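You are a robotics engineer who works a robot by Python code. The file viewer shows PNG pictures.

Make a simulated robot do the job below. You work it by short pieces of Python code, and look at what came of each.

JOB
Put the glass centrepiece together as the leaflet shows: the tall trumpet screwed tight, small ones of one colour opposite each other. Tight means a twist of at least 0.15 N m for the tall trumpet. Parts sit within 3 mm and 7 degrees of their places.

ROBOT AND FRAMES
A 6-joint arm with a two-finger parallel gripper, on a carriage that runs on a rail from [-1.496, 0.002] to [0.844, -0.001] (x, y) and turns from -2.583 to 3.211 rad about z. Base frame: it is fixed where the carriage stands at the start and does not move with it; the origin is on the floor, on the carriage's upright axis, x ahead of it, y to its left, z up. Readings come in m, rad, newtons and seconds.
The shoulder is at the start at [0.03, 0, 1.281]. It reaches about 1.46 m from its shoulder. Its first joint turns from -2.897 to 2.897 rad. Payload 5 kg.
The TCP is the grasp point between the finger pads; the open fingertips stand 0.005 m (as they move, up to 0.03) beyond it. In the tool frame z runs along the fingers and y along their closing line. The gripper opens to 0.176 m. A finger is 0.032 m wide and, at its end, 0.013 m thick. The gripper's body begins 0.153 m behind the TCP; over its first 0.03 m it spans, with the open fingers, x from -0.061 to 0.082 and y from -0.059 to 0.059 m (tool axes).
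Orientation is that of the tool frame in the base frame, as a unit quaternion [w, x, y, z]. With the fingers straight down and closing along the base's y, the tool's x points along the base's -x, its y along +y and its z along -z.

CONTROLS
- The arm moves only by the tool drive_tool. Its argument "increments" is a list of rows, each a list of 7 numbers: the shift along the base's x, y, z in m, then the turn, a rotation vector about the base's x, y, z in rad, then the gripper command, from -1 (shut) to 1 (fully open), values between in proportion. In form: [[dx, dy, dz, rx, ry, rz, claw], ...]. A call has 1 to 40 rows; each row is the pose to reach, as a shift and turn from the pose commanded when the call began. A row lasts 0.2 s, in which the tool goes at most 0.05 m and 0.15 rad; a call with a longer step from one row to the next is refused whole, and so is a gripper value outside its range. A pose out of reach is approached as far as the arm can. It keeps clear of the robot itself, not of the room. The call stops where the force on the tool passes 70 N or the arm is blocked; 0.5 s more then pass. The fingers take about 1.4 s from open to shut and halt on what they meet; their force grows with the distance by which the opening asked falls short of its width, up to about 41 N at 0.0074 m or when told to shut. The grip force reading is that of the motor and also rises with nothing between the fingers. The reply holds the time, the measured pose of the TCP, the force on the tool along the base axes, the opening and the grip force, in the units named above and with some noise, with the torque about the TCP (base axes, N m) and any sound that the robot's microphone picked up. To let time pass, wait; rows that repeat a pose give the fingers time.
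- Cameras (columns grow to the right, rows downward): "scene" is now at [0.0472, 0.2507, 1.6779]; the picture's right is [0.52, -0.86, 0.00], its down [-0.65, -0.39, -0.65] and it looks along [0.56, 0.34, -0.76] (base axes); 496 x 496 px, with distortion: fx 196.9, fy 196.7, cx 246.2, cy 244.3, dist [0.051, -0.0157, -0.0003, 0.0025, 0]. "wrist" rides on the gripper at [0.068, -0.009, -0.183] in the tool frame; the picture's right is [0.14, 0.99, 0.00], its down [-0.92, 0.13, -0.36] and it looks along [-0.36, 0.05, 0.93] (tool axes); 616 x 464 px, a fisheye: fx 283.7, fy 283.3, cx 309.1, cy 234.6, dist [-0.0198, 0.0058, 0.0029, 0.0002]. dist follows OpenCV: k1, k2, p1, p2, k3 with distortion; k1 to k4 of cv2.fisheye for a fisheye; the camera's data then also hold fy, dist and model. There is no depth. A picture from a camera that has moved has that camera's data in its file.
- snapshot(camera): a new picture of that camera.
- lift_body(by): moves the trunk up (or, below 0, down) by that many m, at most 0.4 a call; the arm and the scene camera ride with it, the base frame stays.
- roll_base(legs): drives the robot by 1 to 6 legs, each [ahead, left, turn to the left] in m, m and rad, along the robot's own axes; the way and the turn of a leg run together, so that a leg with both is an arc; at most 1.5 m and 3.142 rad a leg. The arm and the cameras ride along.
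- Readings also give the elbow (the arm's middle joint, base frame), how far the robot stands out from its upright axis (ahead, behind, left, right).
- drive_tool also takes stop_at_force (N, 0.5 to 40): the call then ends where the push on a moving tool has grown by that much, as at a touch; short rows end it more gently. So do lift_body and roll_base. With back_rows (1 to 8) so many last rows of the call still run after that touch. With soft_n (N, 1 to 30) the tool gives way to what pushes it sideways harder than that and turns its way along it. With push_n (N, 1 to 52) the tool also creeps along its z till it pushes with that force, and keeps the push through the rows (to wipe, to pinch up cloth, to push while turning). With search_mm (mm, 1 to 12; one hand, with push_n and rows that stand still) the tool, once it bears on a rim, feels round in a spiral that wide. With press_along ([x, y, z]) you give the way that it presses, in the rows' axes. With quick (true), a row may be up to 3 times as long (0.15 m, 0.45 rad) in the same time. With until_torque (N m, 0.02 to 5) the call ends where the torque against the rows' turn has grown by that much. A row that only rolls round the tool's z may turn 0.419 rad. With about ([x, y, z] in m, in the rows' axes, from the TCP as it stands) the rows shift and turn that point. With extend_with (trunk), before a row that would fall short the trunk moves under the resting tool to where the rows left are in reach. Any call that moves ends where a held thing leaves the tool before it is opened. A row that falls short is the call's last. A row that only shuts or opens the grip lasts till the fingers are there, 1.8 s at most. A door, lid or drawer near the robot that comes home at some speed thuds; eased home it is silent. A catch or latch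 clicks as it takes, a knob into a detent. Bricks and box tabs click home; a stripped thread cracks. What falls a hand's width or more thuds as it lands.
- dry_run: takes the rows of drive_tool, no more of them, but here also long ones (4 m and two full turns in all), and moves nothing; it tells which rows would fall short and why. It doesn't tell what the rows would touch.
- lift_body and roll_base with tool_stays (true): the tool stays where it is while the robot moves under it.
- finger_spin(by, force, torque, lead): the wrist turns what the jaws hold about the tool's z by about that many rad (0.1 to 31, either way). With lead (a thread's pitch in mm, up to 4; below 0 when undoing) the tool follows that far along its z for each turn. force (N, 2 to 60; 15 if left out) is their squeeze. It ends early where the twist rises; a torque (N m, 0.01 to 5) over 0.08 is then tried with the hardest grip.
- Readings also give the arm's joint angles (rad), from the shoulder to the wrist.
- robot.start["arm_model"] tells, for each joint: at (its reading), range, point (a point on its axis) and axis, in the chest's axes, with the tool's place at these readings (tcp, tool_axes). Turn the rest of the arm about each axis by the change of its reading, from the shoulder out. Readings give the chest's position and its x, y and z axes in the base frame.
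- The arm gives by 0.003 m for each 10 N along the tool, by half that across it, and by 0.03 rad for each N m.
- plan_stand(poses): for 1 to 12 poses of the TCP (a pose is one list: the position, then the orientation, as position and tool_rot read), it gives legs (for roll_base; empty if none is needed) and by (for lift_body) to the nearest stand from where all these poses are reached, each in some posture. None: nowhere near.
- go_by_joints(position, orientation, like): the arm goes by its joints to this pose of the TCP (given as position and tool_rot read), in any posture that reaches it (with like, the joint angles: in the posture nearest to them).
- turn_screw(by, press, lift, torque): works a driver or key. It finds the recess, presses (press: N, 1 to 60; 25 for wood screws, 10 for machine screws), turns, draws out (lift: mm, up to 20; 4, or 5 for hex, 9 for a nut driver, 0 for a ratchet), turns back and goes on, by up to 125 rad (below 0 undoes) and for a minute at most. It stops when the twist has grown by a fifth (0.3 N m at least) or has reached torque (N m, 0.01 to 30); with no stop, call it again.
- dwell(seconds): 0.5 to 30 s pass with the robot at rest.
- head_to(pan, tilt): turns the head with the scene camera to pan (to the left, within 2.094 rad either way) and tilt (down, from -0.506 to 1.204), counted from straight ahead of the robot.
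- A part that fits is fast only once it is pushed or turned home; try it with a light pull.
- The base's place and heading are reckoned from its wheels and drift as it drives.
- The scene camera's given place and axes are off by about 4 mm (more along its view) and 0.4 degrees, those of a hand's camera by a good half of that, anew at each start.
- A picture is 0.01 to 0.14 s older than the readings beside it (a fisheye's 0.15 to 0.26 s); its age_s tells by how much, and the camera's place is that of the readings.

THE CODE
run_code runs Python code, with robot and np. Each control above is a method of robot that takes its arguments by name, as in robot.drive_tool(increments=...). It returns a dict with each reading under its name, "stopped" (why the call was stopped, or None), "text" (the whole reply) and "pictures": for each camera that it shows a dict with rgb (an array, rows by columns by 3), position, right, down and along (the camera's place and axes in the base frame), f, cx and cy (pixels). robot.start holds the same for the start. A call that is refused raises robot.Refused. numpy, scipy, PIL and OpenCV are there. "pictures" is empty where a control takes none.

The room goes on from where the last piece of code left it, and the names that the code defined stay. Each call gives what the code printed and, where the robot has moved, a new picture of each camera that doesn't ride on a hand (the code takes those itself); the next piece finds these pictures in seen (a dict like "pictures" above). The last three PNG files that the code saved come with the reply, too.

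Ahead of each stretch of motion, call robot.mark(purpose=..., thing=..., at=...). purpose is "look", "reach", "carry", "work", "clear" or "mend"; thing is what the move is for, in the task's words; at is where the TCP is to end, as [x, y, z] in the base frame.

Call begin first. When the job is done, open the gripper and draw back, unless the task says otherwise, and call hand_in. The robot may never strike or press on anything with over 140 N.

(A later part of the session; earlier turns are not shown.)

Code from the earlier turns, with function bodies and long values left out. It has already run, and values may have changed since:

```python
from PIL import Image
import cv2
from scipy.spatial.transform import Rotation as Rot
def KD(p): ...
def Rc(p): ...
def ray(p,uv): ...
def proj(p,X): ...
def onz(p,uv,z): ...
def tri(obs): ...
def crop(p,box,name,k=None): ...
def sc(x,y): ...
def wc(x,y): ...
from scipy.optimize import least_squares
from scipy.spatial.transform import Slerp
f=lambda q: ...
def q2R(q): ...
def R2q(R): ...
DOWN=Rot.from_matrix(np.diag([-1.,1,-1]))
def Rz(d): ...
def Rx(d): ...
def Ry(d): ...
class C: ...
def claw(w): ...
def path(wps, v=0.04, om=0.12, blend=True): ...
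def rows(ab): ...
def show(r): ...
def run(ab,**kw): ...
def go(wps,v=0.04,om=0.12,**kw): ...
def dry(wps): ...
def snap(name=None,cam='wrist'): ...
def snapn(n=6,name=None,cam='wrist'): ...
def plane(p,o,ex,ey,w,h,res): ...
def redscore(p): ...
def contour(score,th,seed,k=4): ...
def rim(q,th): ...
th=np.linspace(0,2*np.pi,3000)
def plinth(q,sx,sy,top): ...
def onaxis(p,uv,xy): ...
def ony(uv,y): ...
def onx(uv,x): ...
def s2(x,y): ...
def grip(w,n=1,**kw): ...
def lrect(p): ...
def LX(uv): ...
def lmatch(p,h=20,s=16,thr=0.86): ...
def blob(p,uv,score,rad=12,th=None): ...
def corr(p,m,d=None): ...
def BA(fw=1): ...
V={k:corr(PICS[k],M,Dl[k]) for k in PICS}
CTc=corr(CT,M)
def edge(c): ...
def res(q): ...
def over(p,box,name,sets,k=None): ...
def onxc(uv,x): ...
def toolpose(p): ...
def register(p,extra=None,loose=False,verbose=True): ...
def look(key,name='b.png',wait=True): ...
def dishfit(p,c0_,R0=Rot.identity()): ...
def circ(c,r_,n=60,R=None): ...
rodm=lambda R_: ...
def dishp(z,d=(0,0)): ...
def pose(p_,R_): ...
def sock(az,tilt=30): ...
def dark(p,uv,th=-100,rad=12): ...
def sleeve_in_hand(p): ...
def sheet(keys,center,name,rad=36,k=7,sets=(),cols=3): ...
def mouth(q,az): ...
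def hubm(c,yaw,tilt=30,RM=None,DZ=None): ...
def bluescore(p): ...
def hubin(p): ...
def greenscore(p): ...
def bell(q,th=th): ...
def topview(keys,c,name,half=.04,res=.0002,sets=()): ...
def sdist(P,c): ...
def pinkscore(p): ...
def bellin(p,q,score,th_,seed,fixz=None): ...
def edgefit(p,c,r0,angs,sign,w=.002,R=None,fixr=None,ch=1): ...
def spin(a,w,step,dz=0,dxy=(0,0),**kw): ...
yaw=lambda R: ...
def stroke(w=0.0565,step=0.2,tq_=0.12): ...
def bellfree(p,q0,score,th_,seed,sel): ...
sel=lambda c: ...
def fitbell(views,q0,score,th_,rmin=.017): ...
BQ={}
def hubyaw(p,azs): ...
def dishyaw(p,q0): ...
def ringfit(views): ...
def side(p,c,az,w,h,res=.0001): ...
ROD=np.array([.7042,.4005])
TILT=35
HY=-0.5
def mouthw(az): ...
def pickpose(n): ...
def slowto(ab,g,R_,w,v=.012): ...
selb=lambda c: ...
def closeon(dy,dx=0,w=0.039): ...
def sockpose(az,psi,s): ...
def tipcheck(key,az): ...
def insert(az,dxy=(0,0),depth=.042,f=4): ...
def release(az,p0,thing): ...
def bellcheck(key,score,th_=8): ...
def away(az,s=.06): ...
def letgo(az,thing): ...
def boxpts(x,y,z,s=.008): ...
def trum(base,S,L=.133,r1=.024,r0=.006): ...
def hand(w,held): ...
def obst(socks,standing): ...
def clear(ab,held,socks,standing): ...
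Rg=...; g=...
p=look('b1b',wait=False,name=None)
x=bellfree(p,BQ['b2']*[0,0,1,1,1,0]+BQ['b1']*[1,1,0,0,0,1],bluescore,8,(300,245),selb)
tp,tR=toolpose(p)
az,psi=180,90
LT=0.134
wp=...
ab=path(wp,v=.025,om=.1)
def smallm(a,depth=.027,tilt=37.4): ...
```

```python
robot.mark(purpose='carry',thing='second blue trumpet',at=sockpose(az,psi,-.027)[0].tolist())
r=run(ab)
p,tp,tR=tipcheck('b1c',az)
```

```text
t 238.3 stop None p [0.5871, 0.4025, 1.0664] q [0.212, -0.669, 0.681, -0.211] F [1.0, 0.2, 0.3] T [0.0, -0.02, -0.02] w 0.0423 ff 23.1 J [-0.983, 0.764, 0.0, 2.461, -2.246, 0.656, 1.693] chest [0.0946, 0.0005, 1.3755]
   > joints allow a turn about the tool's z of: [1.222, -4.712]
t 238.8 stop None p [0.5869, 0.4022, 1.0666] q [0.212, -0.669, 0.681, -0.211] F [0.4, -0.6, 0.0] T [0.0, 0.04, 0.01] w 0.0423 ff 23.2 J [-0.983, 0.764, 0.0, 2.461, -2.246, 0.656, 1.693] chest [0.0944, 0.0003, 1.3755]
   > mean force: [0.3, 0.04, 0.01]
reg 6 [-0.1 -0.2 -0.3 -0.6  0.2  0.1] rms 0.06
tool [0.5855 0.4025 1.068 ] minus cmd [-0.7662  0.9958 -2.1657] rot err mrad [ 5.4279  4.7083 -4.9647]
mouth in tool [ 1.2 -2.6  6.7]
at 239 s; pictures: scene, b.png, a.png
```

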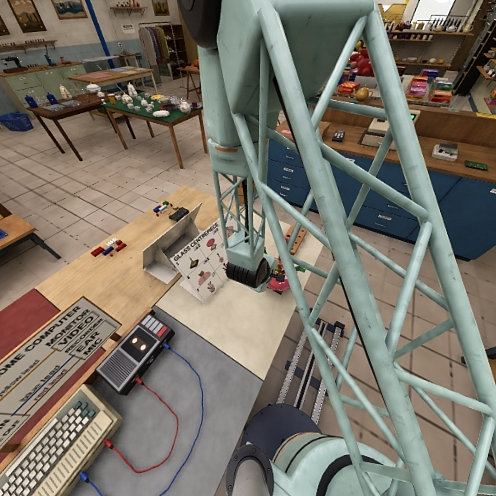

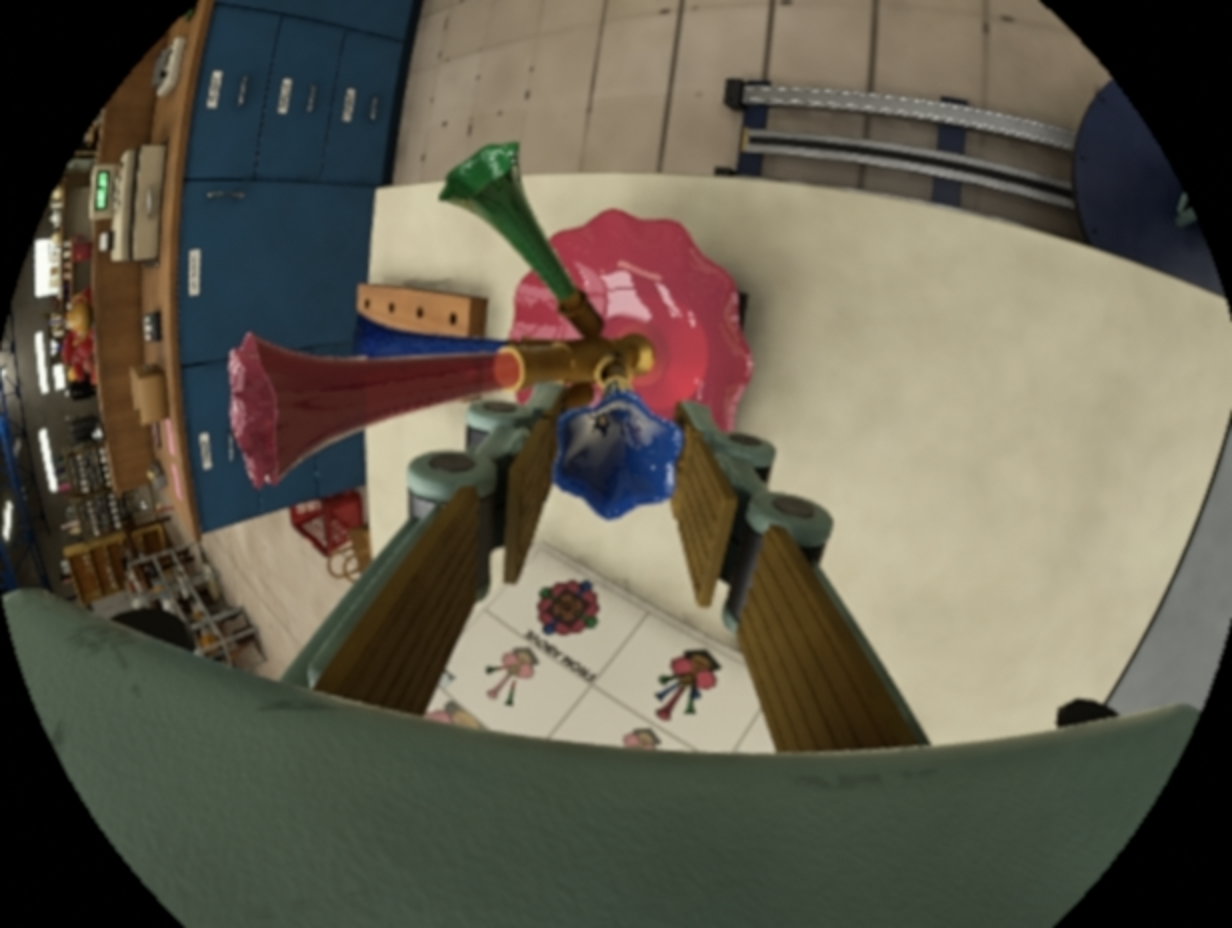

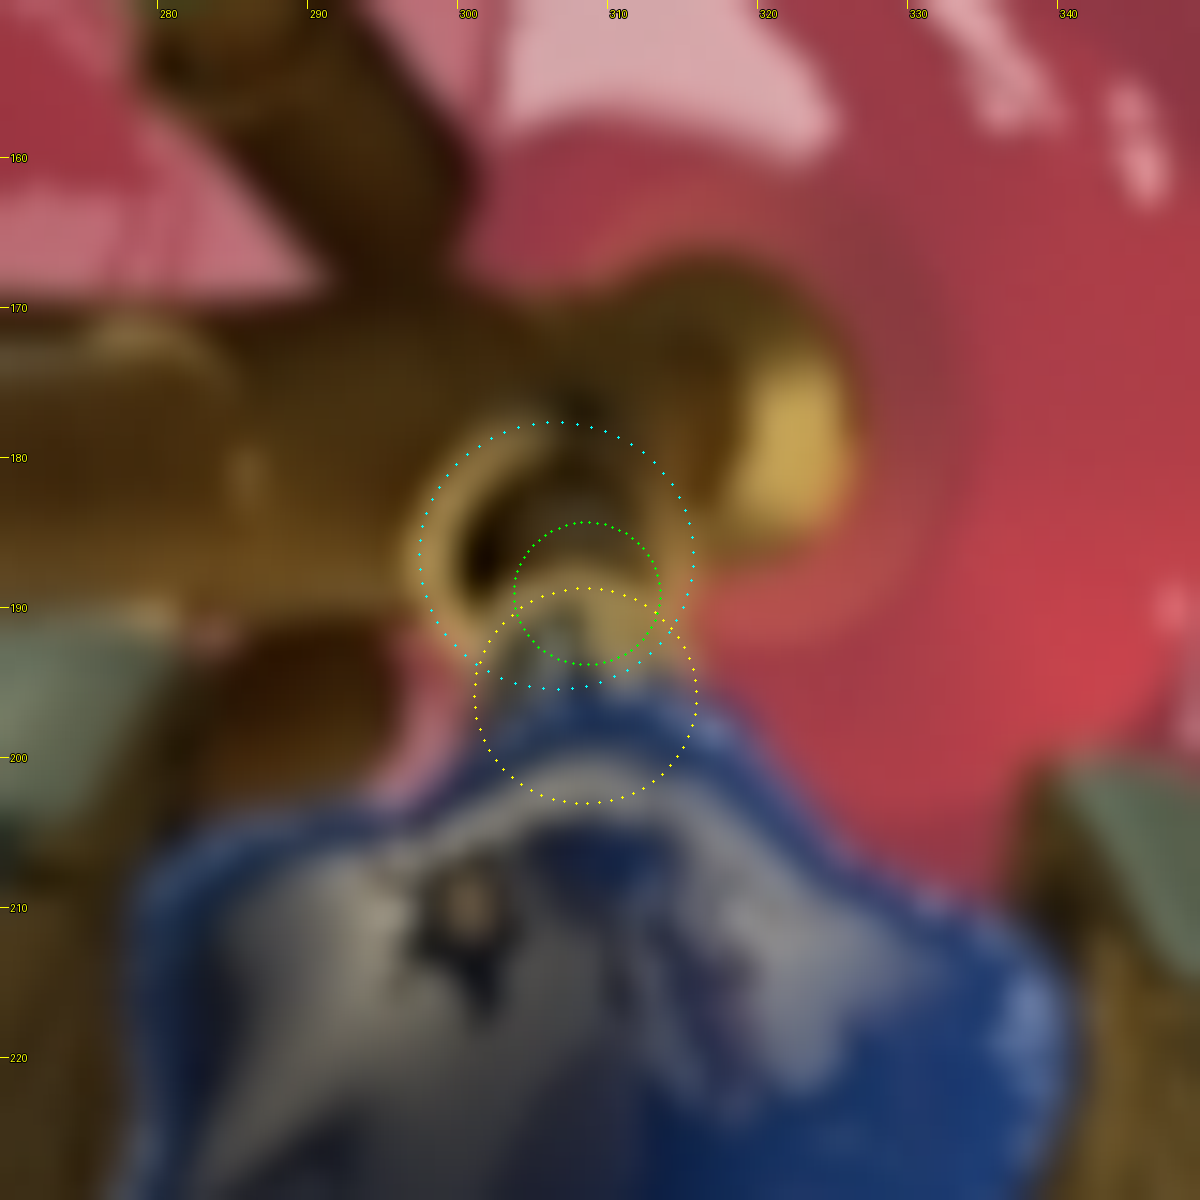

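```python
import inspect
robot.mark(purpose='carry',thing='second blue trumpet',at=sockpose(az,psi,-.027)[0].tolist())
r=insert(az,(.0004,-.0024),f=5); show(r)
p,tp,tR=tipcheck('b1d',az)
```

```text
t 242.3 stop stopped in row 15: the force on the tool changed by as much as was asked; the commanded pose now lies on the row's line, as far along as the tool got p [0.6055, 0.4014, 1.0421] q [0.214, -0.667, 0.681, -0.212] F [-0.2, 0.1, 0.1] T [-0.04, -0.01, -0.05] w 0.0423 ff 23.8 J [-0.951, 0.819, 0.0, 2.436, -2.306, 0.684, 1.73] chest [0.0944, 0.0004, 1.3755]
   > joints allow a turn about the tool's z of: [1.222, -4.712]
   > stopped in row 15: the force on the tool changed by as much as was asked; the commanded pose now lies on the row's line, as far along as the tool got
went 0.030741344844699273
t 242.3 stop stopped in row 15: the force on the tool changed by as much as was asked; the commanded pose now lies on the row's line, as far along as the tool got p [0.6055, 0.4014, 1.0421] q [0.214, -0.667, 0.681, -0.212] F [-0.2, 0.1, 0.1] T [-0.04, -0.01, -0.05] w 0.0423 ff 23.8 J [-0.951, 0.819, 0.0, 2.436, -2.306, 0.684, 1.73] chest [0.0944, 0.0004, 1.3755]
   > joints allow a turn about the tool's z of: [1.222, -4.712]
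   > stopped in row 15: the force on the tool changed by as much as was asked; the commanded pose now lies on the row's line, as far along as the tool got
t 242.8 stop None p [0.606, 0.4028, 1.0433] q [0.213, -0.668, 0.681, -0.212] F [-1.1, 0.0, 2.0] T [-0.03, 0.05, 0.02] w 0.0423 ff 23.4 J [-0.949, 0.817, 0.0, 2.435, -2.304, 0.681, 1.726] chest [0.0943, 0.0003, 1.3755]
   > mean force: [-0.7, 0.19, 0.03]
reg 4 [-0.4 -0.3 -0.4 -1.   0.6  0.6] rms 0.14
tool [0.6056 0.4021 1.0423] minus cmd [-0.2445  1.1468 -3.9994] rot err mrad [ 8.0295  0.3107 -7.2407]
mouth in tool [  1.   -0.2 -25.9]
at 243 s; pictures: scene, b.png, a.png
```

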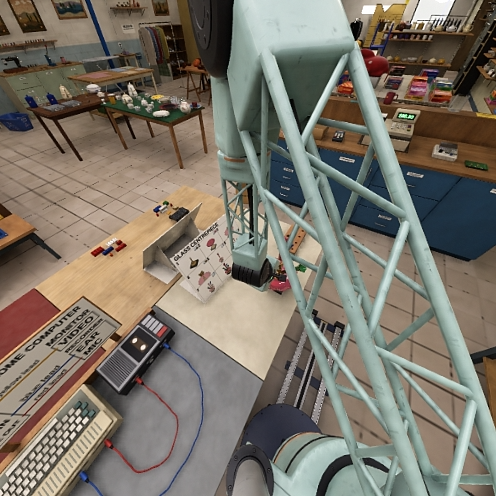

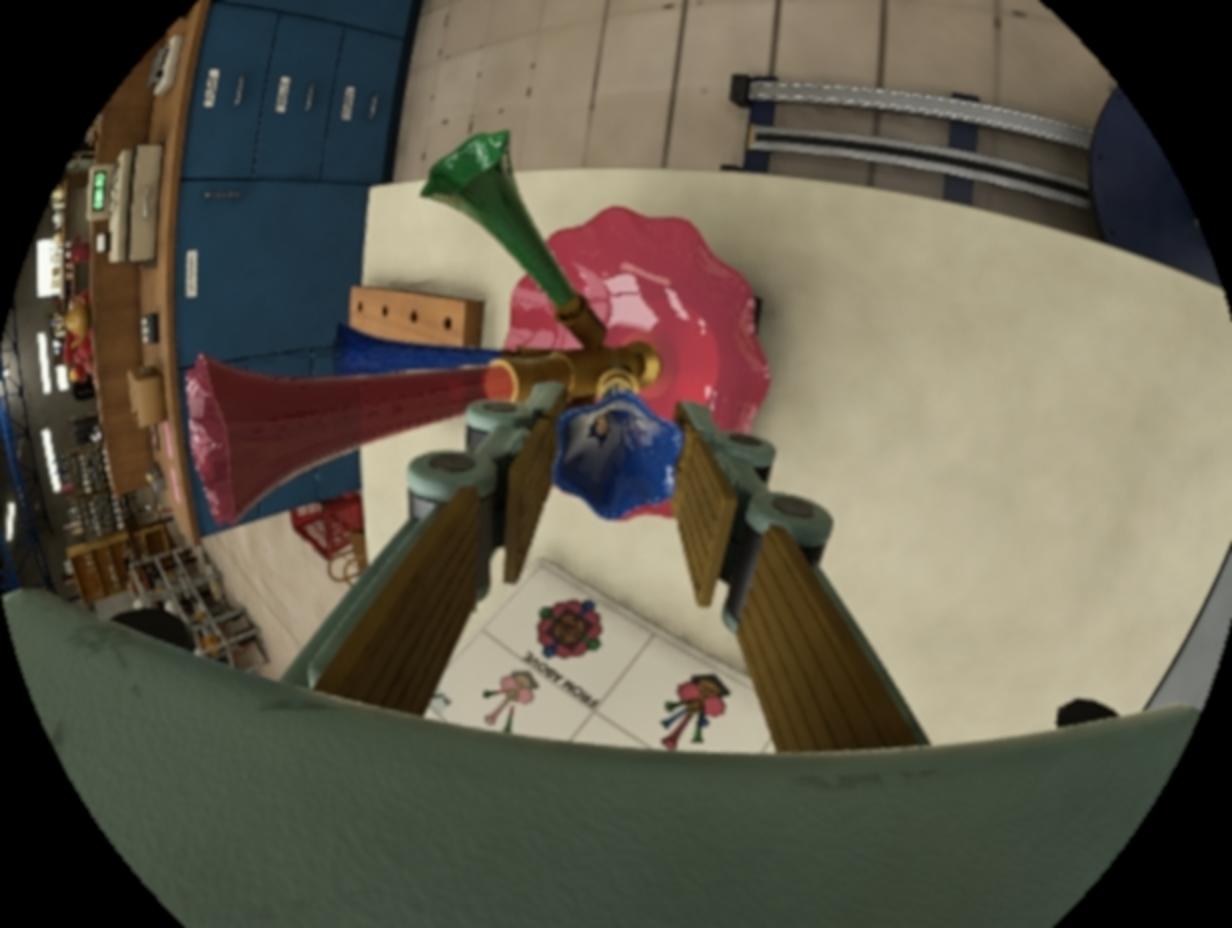

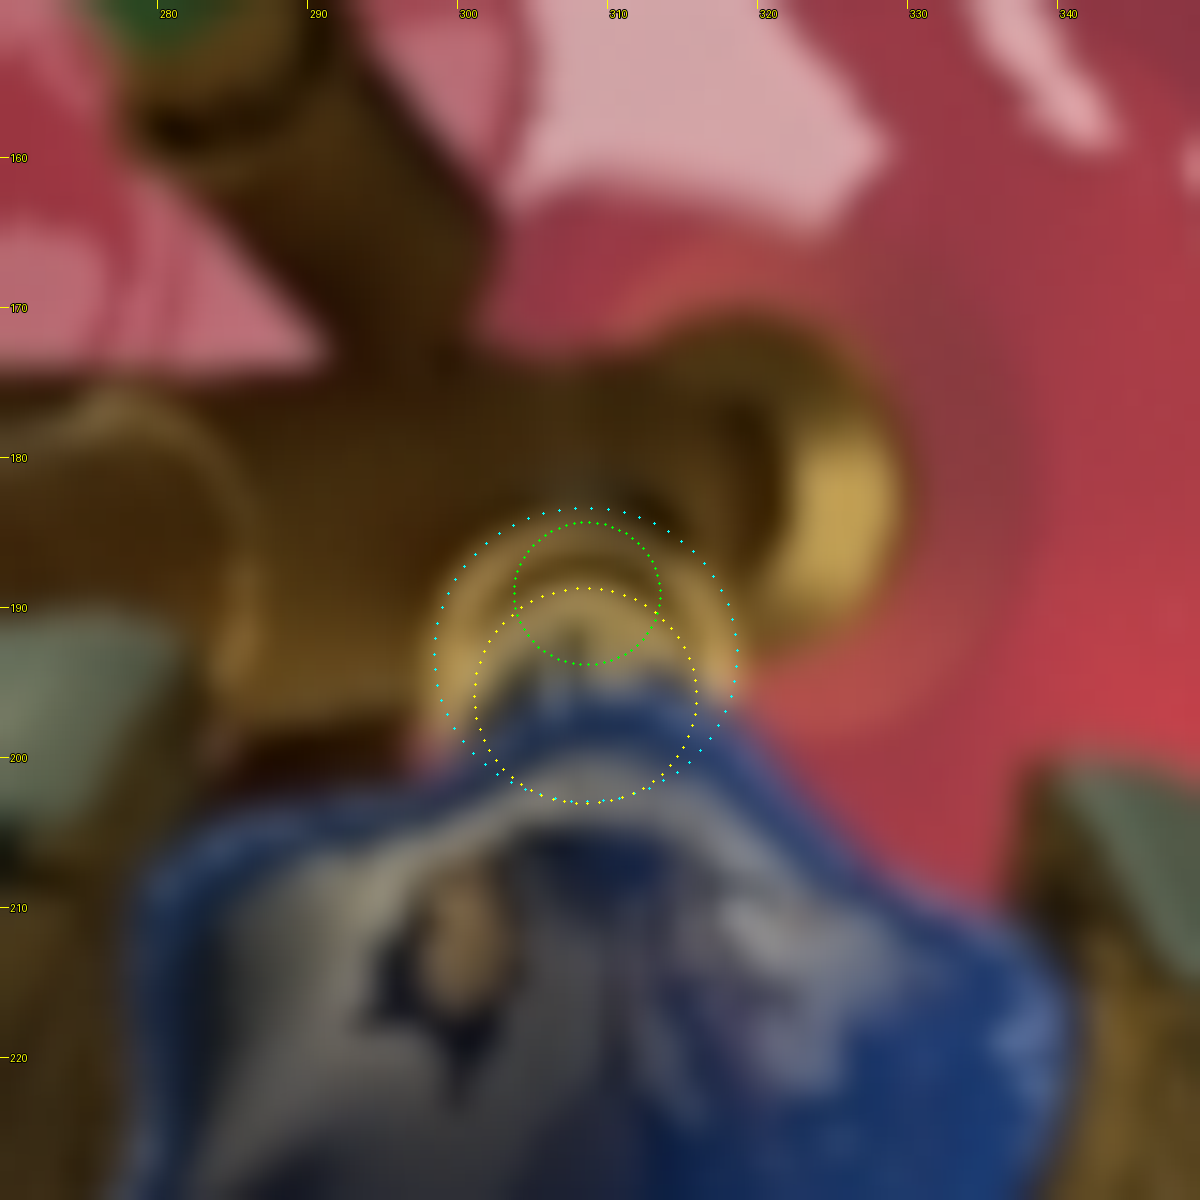

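```python
ax=sock(az+HY,TILT).apply([0,0,-1]); m0=np.array(C.last['position'])
robot.mark(purpose='work',thing='second blue trumpet',at=(m0+.002*ax).tolist())
p0=C.p.copy()
r=run([(p0+.001*ax,C.R,C.w),(p0+.002*ax,C.R,C.w),(p0+.0028*ax,C.R,C.w)])
print('moved',(np.array(r['position'])-m0)@ax,'F along',np.array(r['force'])@ax if 'force' in r else r.keys())
p=look('b1d2',wait=False,name=None); tp,tR=toolpose(p); c=tp+tR.apply([0,0,LT])
print('mouth in tool',(tR.inv().apply(mouthw(az)-c)*1e3).round(1))
```

```text
t 243.8 stop None p [0.6067, 0.4026, 1.043] q [0.215, -0.668, 0.68, -0.213] F [-4.9, -0.1, 5.4] T [0.02, 0.05, 0.02] w 0.0423 ff 23.3 J [-0.949, 0.817, 0.0, 2.435, -2.304, 0.682, 1.726] chest [0.0936, -0.0011, 1.3764]
   > joints allow a turn about the tool's z of: [1.222, -4.712]
moved 0.00064823489773578 F along -7.233338027604915
reg 4 [-1.  -0.5 -0.5 -1.9  1.   1.9] rms 0.05
tool [0.6056 0.4023 1.0427] minus cmd [-1.8426  1.3644 -1.3652] rot err mrad [ 7.861  -0.5161 -6.1705]
mouth in tool [  1.3   0.1 -25.6]
at 244 s; pictures: scene
```

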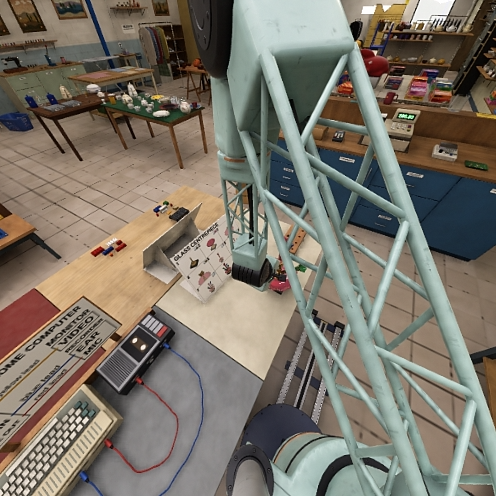

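```python
robot.mark(purpose='clear',thing='second blue trumpet',at=away(az).tolist())
p1=C.p-.0024*ax
r=run([(p1,C.R,0.047),(p1,C.R,0.064)])
X=bellcheck('b1e',bluescore)
print('model bell', (mouthw(az)-sock(az+HY,35).apply([0,0,.027]))+sock(az+HY,37.4).apply([0,0,.132]))
```

```text
t 244.5 stop None p [0.6069, 0.4021, 1.0425] q [0.214, -0.667, 0.682, -0.212] F [1.1, -0.2, 0.3] T [-0.01, -0.01, -0.01] w 0.0639 ff 0.0 J [-0.949, 0.817, 0.0, 2.435, -2.304, 0.682, 1.728] chest [0.094, -0.0008, 1.3763]
   > joints allow a turn about the tool's z of: [1.222, -4.712]
reg 4 [-0.3 -0.6 -0.4 -1.9 -0.2  1. ] rms 0.05
tool [0.6067 0.4016 1.0424] minus cmd [ 0.6002  0.617  -3.5796] rot err mrad [  8.5839  -0.7884 -10.6536]
bell in tool [-0.0007  0.0074  0.0032  1.7015] world [0.6024 0.4024 1.0356] radius 0.10177748487618535 az 178.94337291374293 med 0.26
model bell [0.603  0.4014 1.0365]
at 244 s; pictures: scene, a.png
```

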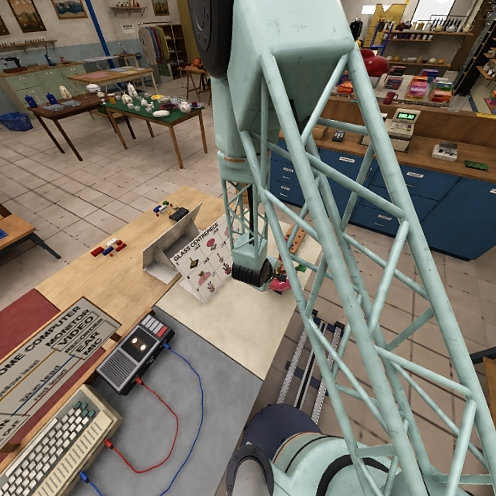

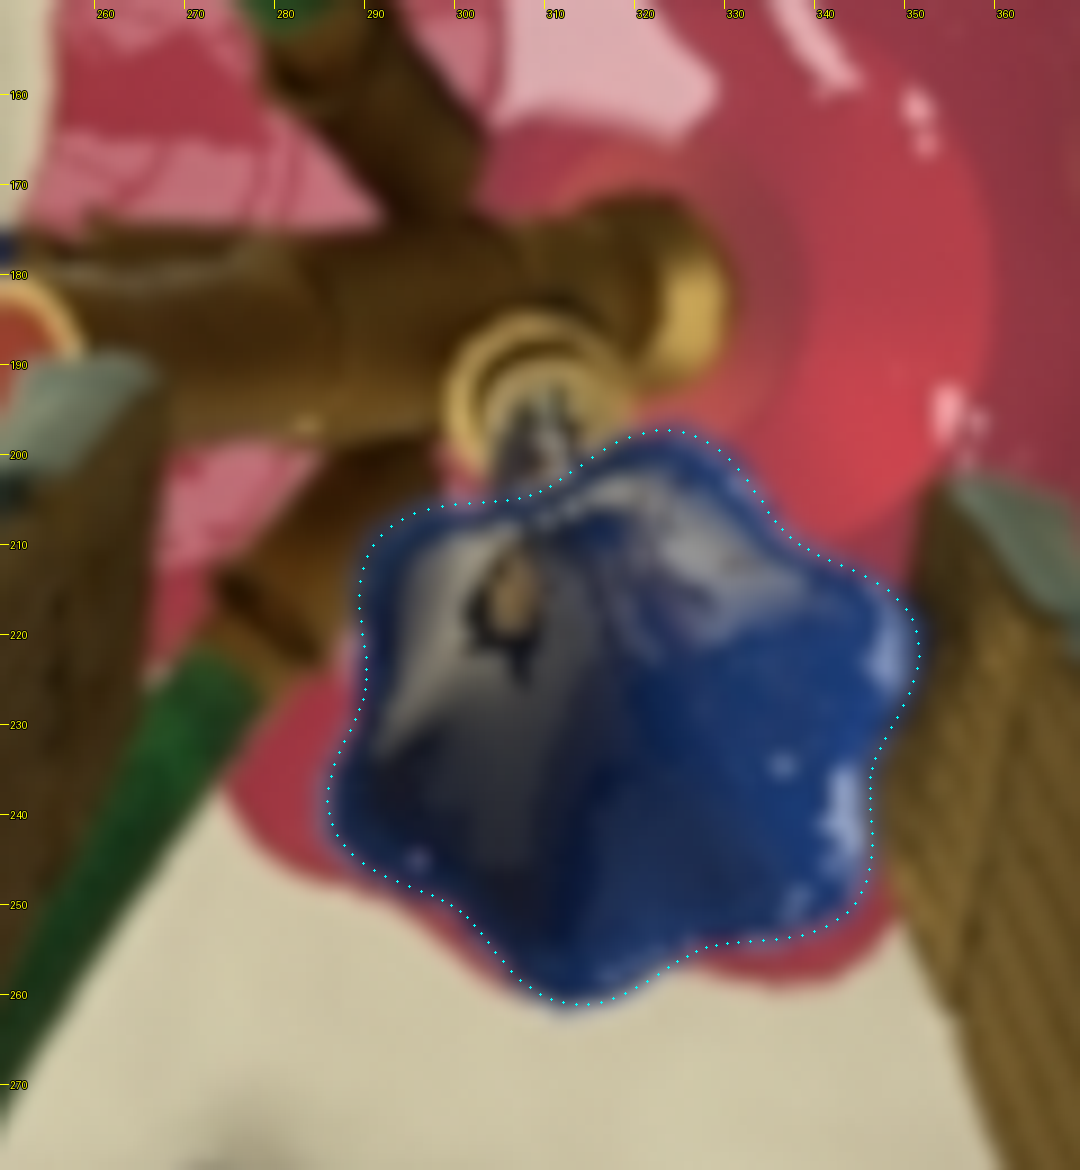

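```python
print([k for k in V.keys()])
p=V['b1e']
over(p,(150,140,290,220),'a.png',[(smallm(0),'yellow')])
over(p,(190,50,330,190),'b.png',[(smallm(270),'yellow')])
Rend=Rx(30)*Rz(90+HY)*DOWN
pa=away(az,.045)
wps=[(pa,C.R,.07),(pa+[0.0,-.06,.02],Slerp([0,1],Rot.concatenate([C.R,Rend]))(.3),.07),([.66,.22,1.13],Rend,.07)]
ab=path(wps); print(len(ab)); clear(ab[3:],False,[0,90,180,270],[]); dry(wps)
```

```text
['W0', 'W1', 'W2', 'W3', 'W4', 'W5', 'W6', 'W7', 'W8', 'W9', 'W10', 'd1', 'd2', 'd3', 'd4', 'd5', 'd6', 'S0', 's1', 's2', 's3', 's4', 's5', 'h1', 'h2', 'h3', 'h4', 'h5', 'h6', 'h7', 'm1', 't1', 't2', 't3', 't4', 't5', 't6', 't7', 't8', 't9', 't10', 't11', 't12', 't13', 't14', 't15', 'g2a', 'g2b', 'g2c', 'g2d', 'g2e', 'g1a', 'g1b', 'g1c', 'g1d', 'g1e', 'b2a', 'b2b', 'b2c', 'b2d', 'b2e', 'b1a', 'b1b', 'b1c', 'b1d', 'b1d2', 'b1e']
10
{'tall': 0.048, 'dish': 0.156, 0: 0.154, 90: 0.139, 180: 0.044, 270: 0.055, 'leaflet': 0.349}
would fall short: row 4, 5, 6, 7, 8, 9, 10 (row 4: joint 3 at its end (1 is at the shoulder); short by 0.006 m and 0.017 rad; another posture of the arm reaches the last pose; with extend_with the robot looks for a place from which the rows are in reach)
at 244 s; pictures: scene, a.png, b.png
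```

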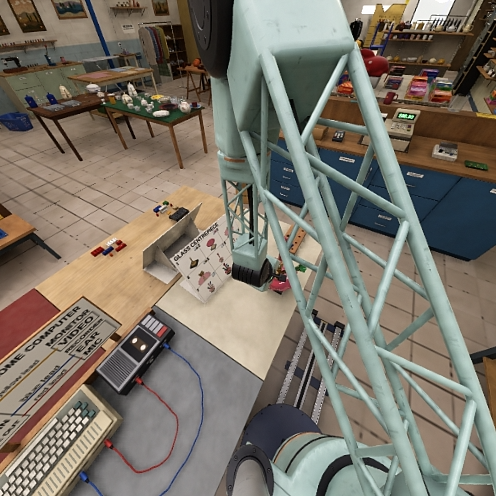

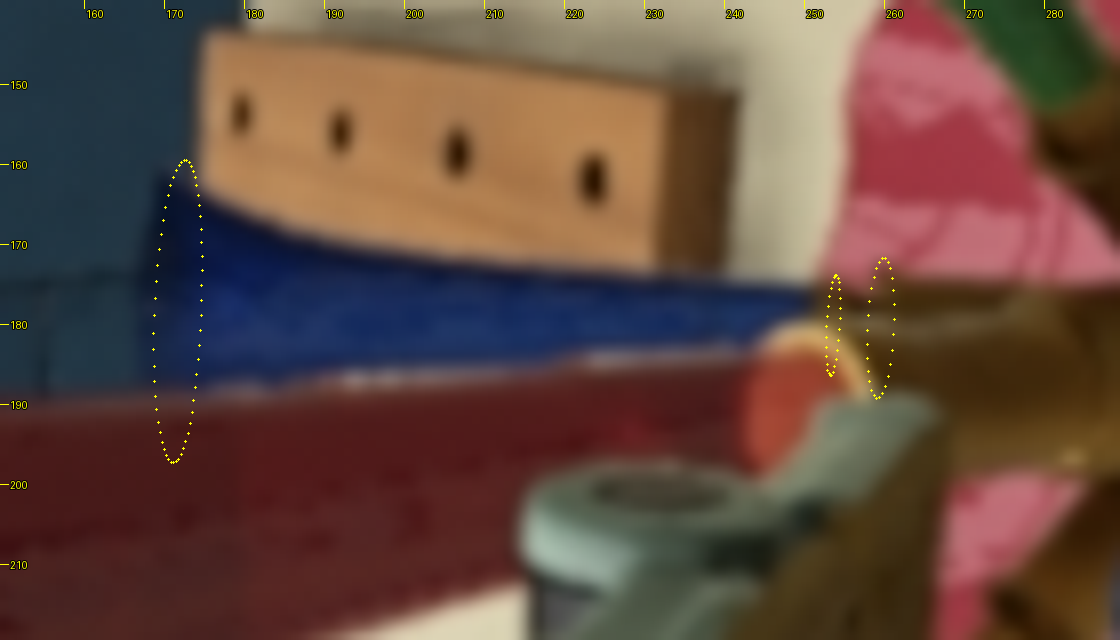

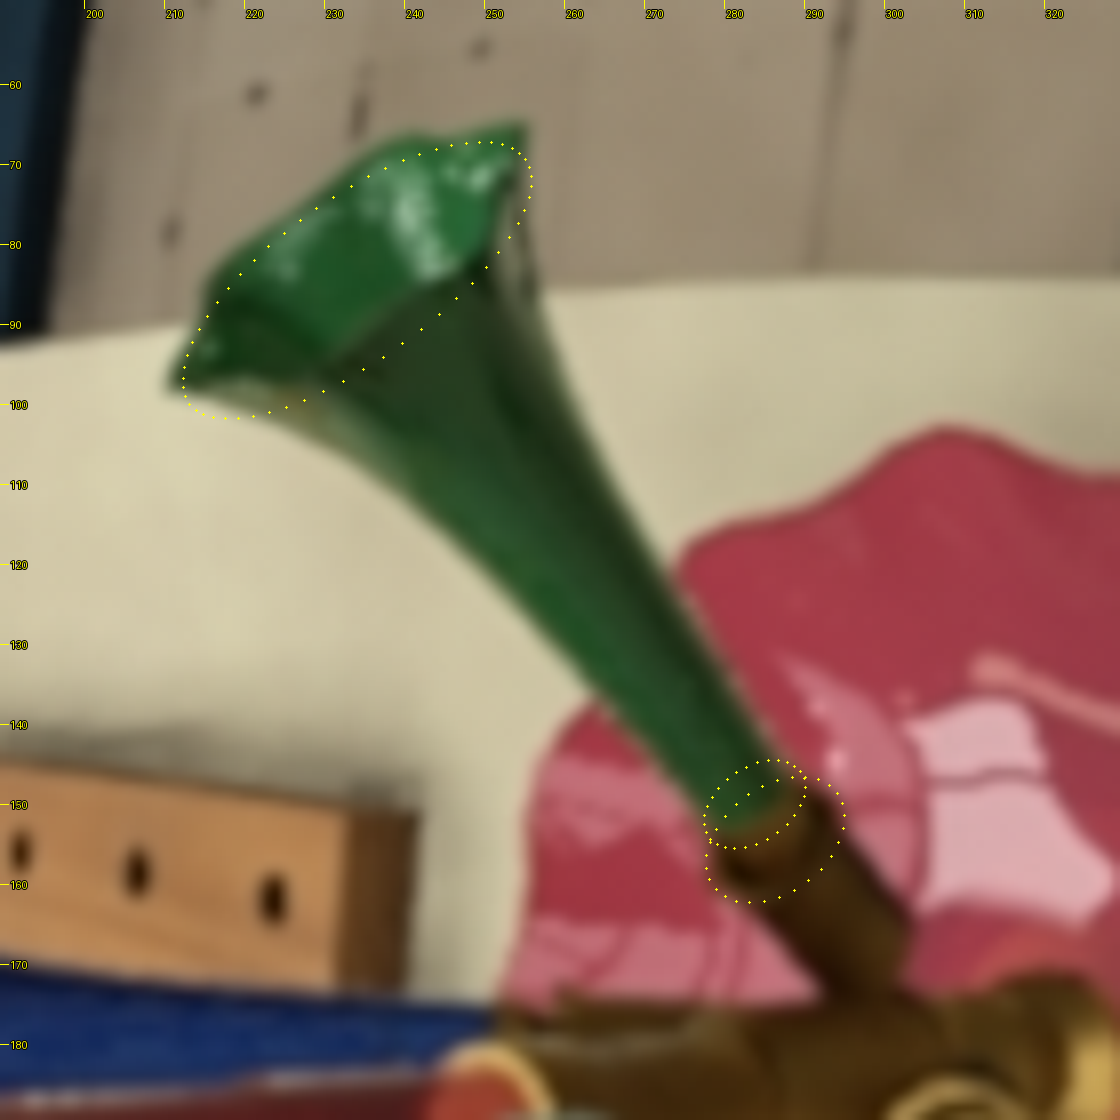

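```python
B=Rz(90+HY)*DOWN
pa=away(az,.04)
for mid,Rm,end,Re in [([.575,.345,1.105],Rx(6)*Ry(-22)*B,[.69,.21,1.11],Rx(35)*B),
                      ([.58,.33,1.105],Rx(10)*Ry(-14)*B,[.69,.21,1.11],Rx(35)*B),
                      ([.58,.32,1.10],Rx(10)*Ry(-10)*B,[.69,.21,1.09],Rx(40)*B)]:
    wps=[(pa,C.R,.07),(mid,Rm,.07),(end,Re,.07)]
    ab=path(wps,v=.025,om=.1); print(len(ab)); clear(ab[3:],False,[0,90,180,270],[]); dry(wps)
```

```text
14
{'tall': 0.044, 'dish': 0.146, 0: 0.142, 90: 0.117, 180: 0.03, 270: 0.047, 'leaflet': 0.323}
would fall short: row 6, 7, 8, 9, 10, 11 (row 6: joint 3, 4 at its end (1 is at the shoulder); short by 0.03 m and 0.122 rad; another posture of the arm reaches the last pose; with extend_with the robot looks for a place from which the rows are in reach)
15
{'tall': 0.043, 'dish': 0.14, 0: 0.144, 90: 0.11, 180: 0.024, 270: 0.045, 'leaflet': 0.316}
would fall short: row 6, 7, 8, 9, 10, 11 (row 6: joint 4 at its end (1 is at the shoulder); short by 0.018 m and 0.105 rad; another posture of the arm reaches the last pose; with extend_with the robot looks for a place from which the rows are in reach)
15
{'tall': 0.043, 'dish': 0.138, 0: 0.144, 90: 0.11, 180: 0.022, 270: 0.036, 'leaflet': 0.316}
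would fall short: row 6, 7, 8, 9, 10, 11, 12 (row 6: joint 4 at its end (1 is at the shoulder); short by 0.011 m and 0.07 rad; another posture of the arm reaches the last pose; with extend_with the robot looks for a place from which the rows are in reach)
at 244 s; pictures: scene
```

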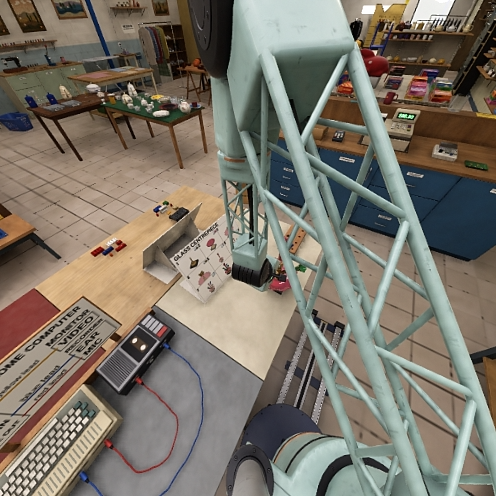

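```python
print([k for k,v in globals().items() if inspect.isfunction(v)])
am=robot.start['arm_model']; print(am)
print({k:v for k,v in C.last.items() if k not in('pictures','text')})
```

```text
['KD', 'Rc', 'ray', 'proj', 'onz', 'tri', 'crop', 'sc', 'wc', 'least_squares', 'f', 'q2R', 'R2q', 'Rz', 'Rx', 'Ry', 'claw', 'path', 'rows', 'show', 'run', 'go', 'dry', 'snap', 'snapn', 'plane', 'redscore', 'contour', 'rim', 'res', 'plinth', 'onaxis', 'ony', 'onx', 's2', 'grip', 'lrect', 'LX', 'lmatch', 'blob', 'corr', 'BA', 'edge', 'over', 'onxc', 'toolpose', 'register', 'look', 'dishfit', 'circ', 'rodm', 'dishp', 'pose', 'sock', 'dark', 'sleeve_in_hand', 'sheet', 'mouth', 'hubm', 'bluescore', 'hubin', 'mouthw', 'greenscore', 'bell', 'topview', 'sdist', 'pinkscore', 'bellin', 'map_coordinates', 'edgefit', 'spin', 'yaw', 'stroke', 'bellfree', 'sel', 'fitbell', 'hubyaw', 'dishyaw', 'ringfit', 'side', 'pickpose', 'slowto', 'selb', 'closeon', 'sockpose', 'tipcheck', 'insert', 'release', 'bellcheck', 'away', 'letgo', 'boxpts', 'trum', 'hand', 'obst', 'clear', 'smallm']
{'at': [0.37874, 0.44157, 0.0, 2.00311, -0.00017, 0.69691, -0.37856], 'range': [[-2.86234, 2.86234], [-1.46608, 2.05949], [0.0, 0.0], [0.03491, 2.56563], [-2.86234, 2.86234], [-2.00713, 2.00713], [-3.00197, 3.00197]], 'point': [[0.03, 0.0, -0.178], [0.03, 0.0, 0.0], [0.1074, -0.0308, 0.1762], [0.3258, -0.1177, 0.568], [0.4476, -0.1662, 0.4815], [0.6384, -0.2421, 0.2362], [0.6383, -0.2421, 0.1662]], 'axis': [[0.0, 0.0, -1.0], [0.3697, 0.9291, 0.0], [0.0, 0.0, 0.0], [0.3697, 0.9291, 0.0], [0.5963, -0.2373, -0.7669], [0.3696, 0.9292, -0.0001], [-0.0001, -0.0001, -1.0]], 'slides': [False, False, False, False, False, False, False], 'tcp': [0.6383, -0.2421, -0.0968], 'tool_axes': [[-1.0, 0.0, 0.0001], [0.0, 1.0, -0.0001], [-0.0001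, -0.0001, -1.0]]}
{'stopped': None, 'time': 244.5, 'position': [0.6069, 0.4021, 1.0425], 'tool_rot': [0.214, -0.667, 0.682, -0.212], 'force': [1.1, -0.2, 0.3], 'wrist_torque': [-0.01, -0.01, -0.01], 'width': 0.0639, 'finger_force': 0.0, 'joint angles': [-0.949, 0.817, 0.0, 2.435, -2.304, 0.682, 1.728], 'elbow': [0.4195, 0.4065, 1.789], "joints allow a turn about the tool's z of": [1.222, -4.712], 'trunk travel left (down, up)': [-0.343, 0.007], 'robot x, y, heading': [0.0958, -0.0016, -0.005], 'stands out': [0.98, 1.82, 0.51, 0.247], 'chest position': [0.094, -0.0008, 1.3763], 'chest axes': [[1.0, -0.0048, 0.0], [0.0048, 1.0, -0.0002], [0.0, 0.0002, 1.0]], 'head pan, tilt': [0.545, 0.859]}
at 244 s; pictures: none, as the robot has not moved
```

```python
def fk(q):
    p=np.array(am['tcp']); Rm=Rot.from_matrix(np.array(am['tool_axes']).T)
    for i in range(6,-1,-1):
        a=np.array(am['axis'][i]); 
        if not a.any(): continue
        Q=Rot.from_rotvec(a/np.linalg.norm(a)*(q[i]-am['at'][i])); o=np.array(am['point'][i])
        p=o+Q.apply(p-o); Rm=Q*Rm
    Cx=Rot.from_matrix(np.array(C.last['chest axes']).T)
    return np.array(C.last['chest position'])+Cx.apply(p),Cx*Rm
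def ik(p,R,q0):
    idx=[0,1,3,4,5,6]
    def rs(x):
        q=np.zeros(7);q[idx]=x;a,b=fk(q);return np.r_[a-p,(b*R.inv()).as_rotvec()*.3]
    x=least_squares(rs,np.array(q0)[idx]).x; q=np.zeros(7);q[idx]=x;return q
def jp(ab):
    q=C.last['joint angles'];Q=[]
    for p_,R_,w_ in ab: q=ik(p_,R_,q);Q.append(q[[0,1,3,4,5,6]])
    return np.array(Q)
ims=[]
cands=[[(pa,C.R,.07),([.575,.34,1.10],Rx(-4)*Ry(-22)*Rz(105)*DOWN,.07),([.585,.25,1.09],Rx(-3)*Ry(-12)*Rz(135)*DOWN,.07)],
       [(pa,C.R,.07),([.575,.34,1.10],Rx(-8)*Ry(-18)*Rz(110)*DOWN,.07),([.60,.22,1.08],Rx(-3)*Ry(0)*Rz(160)*DOWN,.07)],
       [(pa,C.R,.07),([.575,.34,1.10],Rx(-8)*Ry(-18)*Rz(90)*DOWN,.09),([.60,.25,1.10],Rx(-3)*Ry(-5)*Rz(90)*DOWN,.12),([.70,.22,1.11],Rx(0)*Ry(0)*Rz(90)*DOWN,.15)],
       [(pa,C.R,.07),([.585,.47,1.11],Ry(-30)*Rz(110)*DOWN,.07),([.64,.56,1.11],Rx(-10)*Ry(-20)*Rz(150)*DOWN,.07)]]
for wps in cands:
    ab=path(wps,v=.025,om=.12); print(len(ab)); clear(ab[3:],False,[0,90,180,270],[]); dry(wps); print(jp(ab)[::2].round(2))
    pe,Re,_=ab[-1]; ct=dict(CTc); im=V['b1e']['rgb'].astype(np.uint8).copy()
    for a_,col in[(0,(0,255,255)),(180,(255,255,0)),(90,(0,255,0)),(270,(0,255,0))]:
        for u in proj(ct,Re.inv().apply(smallm(a_)-pe)): cv2.circle(im,(int(u[0]),int(u[1])),1,col,-1)
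    for u in proj(ct,Re.inv().apply(circ(np.r_[ROD,1.151],.04)-pe)): cv2.circle(im,(int(u[0]),int(u[1])),1,(255,255,255),-1)
    ims.append(im)
Image.fromarray(np.vstack([np.hstack(ims[:2]),np.hstack(ims[2:])])).save('a.png')
```

```text
12
{'tall': 0.047, 'dish': 0.139, 0: 0.154, 90: 0.11, 180: 0.023, 270: 0.058, 'leaflet': 0.324}
every row is in reach
[[-0.96  0.8   2.44 -2.28  0.67  1.7 ]
 [-0.97  0.74  2.47 -2.24  0.62  1.62]
 [-0.89  0.66  2.47 -2.16  0.46  1.29]
 [-0.8   0.62  2.47 -2.09  0.34  0.94]
 [-0.7   0.61  2.49 -2.17  0.26  0.71]
 [-0.62  0.61  2.49 -2.15  0.2   0.43]]
16
{'tall': 0.046, 'dish': 0.137, 0: 0.153, 90: 0.105, 180: 0.021, 270: 0.05, 'leaflet': 0.319}
every row is in reach
[[-0.96  0.8   2.44 -2.28  0.67  1.7 ]
 [-0.97  0.74  2.47 -2.22  0.61  1.6 ]
 [-0.91  0.67  2.44 -2.06  0.44  1.2 ]
 [-0.84  0.63  2.41 -1.69  0.32  0.58]
 [-0.75  0.62  2.42 -1.65  0.24  0.23]
 [-0.64  0.62  2.42 -1.53  0.15 -0.2 ]
 [-0.55  0.62  2.4  -0.87  0.11 -1.17]
 [-0.48  0.63  2.37 -0.33  0.16 -1.95]]
15
{'tall': 0.04, 'dish': 0.142, 0: 0.144, 90: 0.115, 180: 0.027, 270: 0.043, 'leaflet': 0.326}
every row is in reach
[[-0.96  0.8   2.44 -2.28  0.67  1.7 ]
 [-0.97  0.73  2.46 -2.2   0.59  1.6 ]
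 [-0.87  0.65  2.42 -1.83  0.37  1.1 ]
 [-0.74  0.61  2.4  -1.47  0.24  0.6 ]
 [-0.59  0.6   2.39 -0.95  0.15 -0.05]
 [-0.48  0.6   2.32 -0.32  0.19 -0.79]
 [-0.41  0.62  2.23 -0.07  0.28 -1.11]
 [-0.37  0.63  2.18  0.    0.33 -1.21]]
14
{'tall': 0.042, 'dish': 0.141, 0: 0.152, 90: 0.061, 180: 0.027, 270: 0.123, 'leaflet': 0.145}
every row is in reach
[[-0.96  0.8   2.44 -2.28  0.67  1.7 ]
 [-0.99  0.74  2.45 -2.2   0.63  1.59]
 [-1.01  0.69  2.37 -2.01  0.51  1.18]
 [-1.01  0.68  2.26 -1.71  0.42  0.63]
 [-1.    0.69  2.15 -1.34  0.4   0.03]
 [-0.99  0.72  2.03 -1.    0.46 -0.53]
 [-1.    0.75  1.93 -0.81  0.54 -0.9 ]]
at 244 s; pictures: scene, a.png
```

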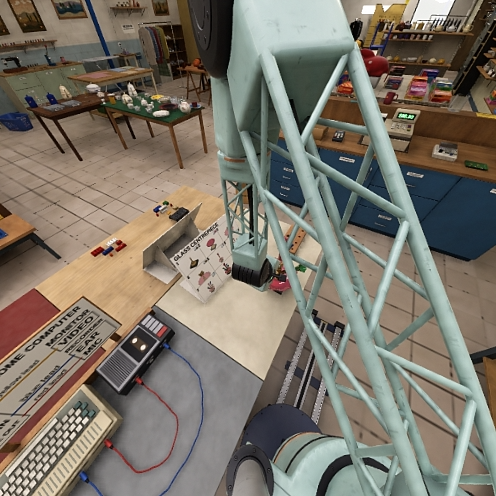

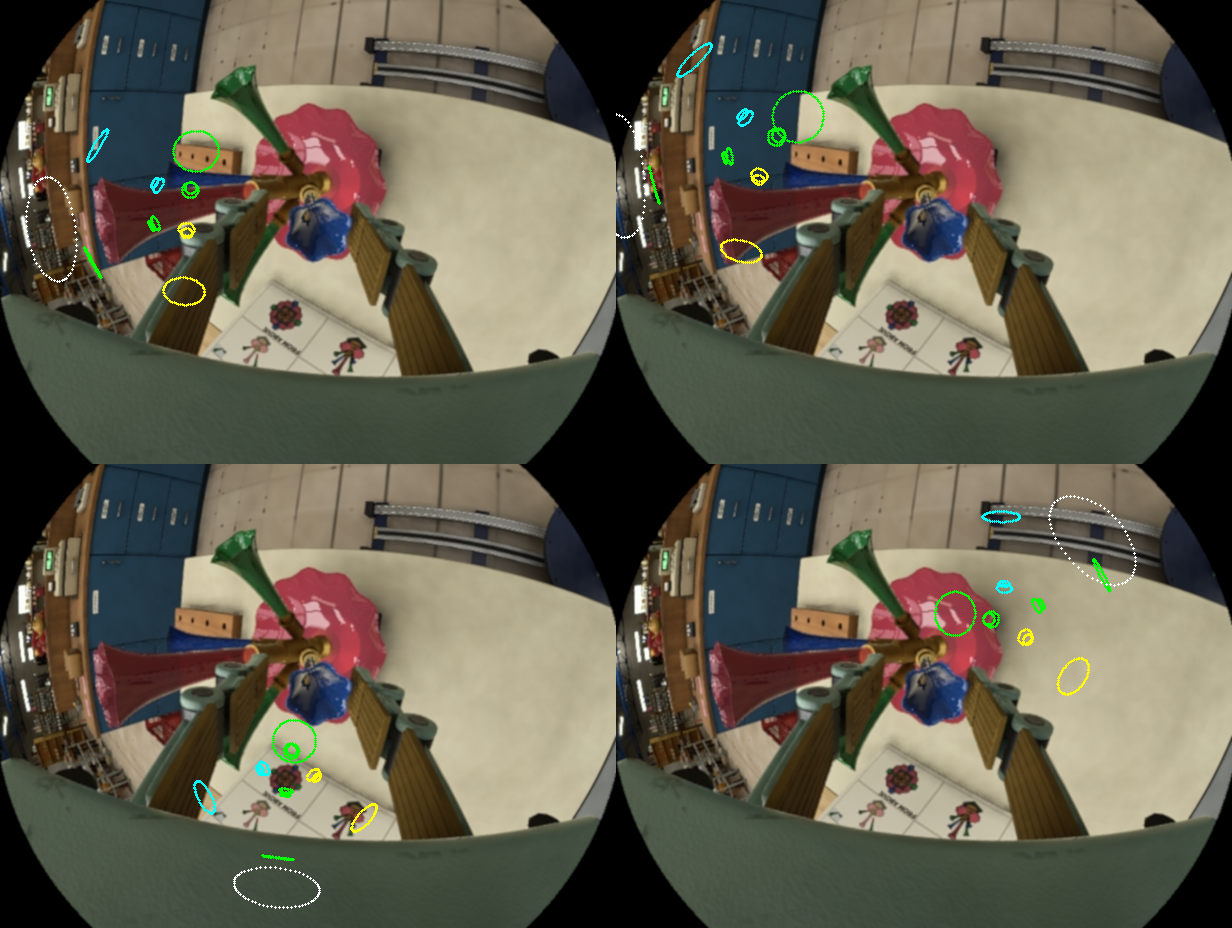

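```python
wps=[(away(az,.045),C.R,.074),([.572,.34,1.108],Rx(-5)*Ry(-21)*Rz(107)*DOWN,.074),([.585,.24,1.105],Rx(-4)*Ry(-10)*Rz(142)*DOWN,.074)]
ab=path(wps,v=.018,om=.1); print(len(ab))
for a in ab[:6]: print((C.R.inv().apply(a[0]-C.p)*1e3).round(1),np.degrees((C.R.inv()*a[1]).as_rotvec()).round(1),round(a[2],4))
clear(ab[4:],False,[0,90,180,270],[])
t=robot.dry_run(increments=rows(ab))['text']; print(t); print(jp(ab)[::3].round(2))
if 'every row is in reach' in t:
    robot.mark(purpose='clear',thing='glass centrepiece',at=list(wps[-1][0]))
    r=run(ab)
    p=look('f1')
    P=np.vstack([smallm(a) for a in(0,90,180,270)]); u=proj(p,P); lo=u.min(0)-12; hi=u.max(0)+12
    over(p,(int(max(lo[0],0)),int(max(lo[1],0)),int(hi[0]),int(hi[1])),'a.png',[(P,'yellow')])
    u=proj(p,np.array([mouthw(a) for a in(0,90,180,270)])); c=u.mean(0).astype(int)
    crop(p,(c[0]-45,c[1]-45,c[0]+45,c[1]+45),'c.png')
```

```text
16
[ 0.   0.5 -5.6] [0. 0. 0.] 0.0652
[  0.    1.5 -16.8] [0. 0. 0.] 0.0677
[  0.8   2.8 -33. ] [-0.2  0.  -0.2] 0.0715
[  6.5   2.5 -45. ] [-1.5  0.2 -2.1] 0.074
[ 17.8   0.5 -52.3] [-4.2  0.6 -5.7] 0.074
[ 31.3  -2.2 -57.8] [ -7.4   1.1 -10. ] 0.074
{'tall': 0.046, 'dish': 0.142, 0: 0.157, 90: 0.108, 180: 0.028, 270: 0.066, 'leaflet': 0.32}
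every row is in reach
[[-0.96  0.8   2.44 -2.29  0.67  1.7 ]
 [-0.98  0.73  2.48 -2.22  0.62  1.62]
 [-0.88  0.64  2.46 -2.06  0.41  1.14]
 [-0.78  0.6   2.47 -1.94  0.29  0.66]
 [-0.66  0.58  2.48 -1.9   0.2   0.23]
 [-0.58  0.58  2.47 -1.66  0.15 -0.25]]
t 248.0 stop None p [0.5866, 0.2423, 1.1011] q [0.004, 0.94, -0.328, 0.094] F [-1.0, 0.2, 0.1] T [0.01, -0.02, 0.04] w 0.074 ff 0.1 J [-0.585, 0.585, 0.0, 2.466, -1.682, 0.155, -0.218] chest [0.094, -0.001, 1.3764]
   > joints allow a turn about the tool's z of: [3.316, -2.793]
t 248.5 stop None p [0.5866, 0.2421, 1.101] q [0.006, 0.94, -0.327, 0.095] F [0.1, -0.1, -0.9] T [0.01, -0.03, 0.0] w 0.074 ff 0.0 J [-0.586, 0.585, 0.0, 2.466, -1.679, 0.157, -0.218] chest [0.094, -0.0011, 1.3764]
   > mean force: [0.11, -0.24, -0.03]
reg 5 [-0.   0.4  0.7  1.6 -0.7  0.6] rms 0.17
tool [0.5847 0.2426 1.1014] minus cmd [-0.3112  2.6343 -3.6086] rot err mrad [ -0.9936   0.1699 -14.1996]
at 249 s; pictures: scene, b.png, a.png, c.png
```

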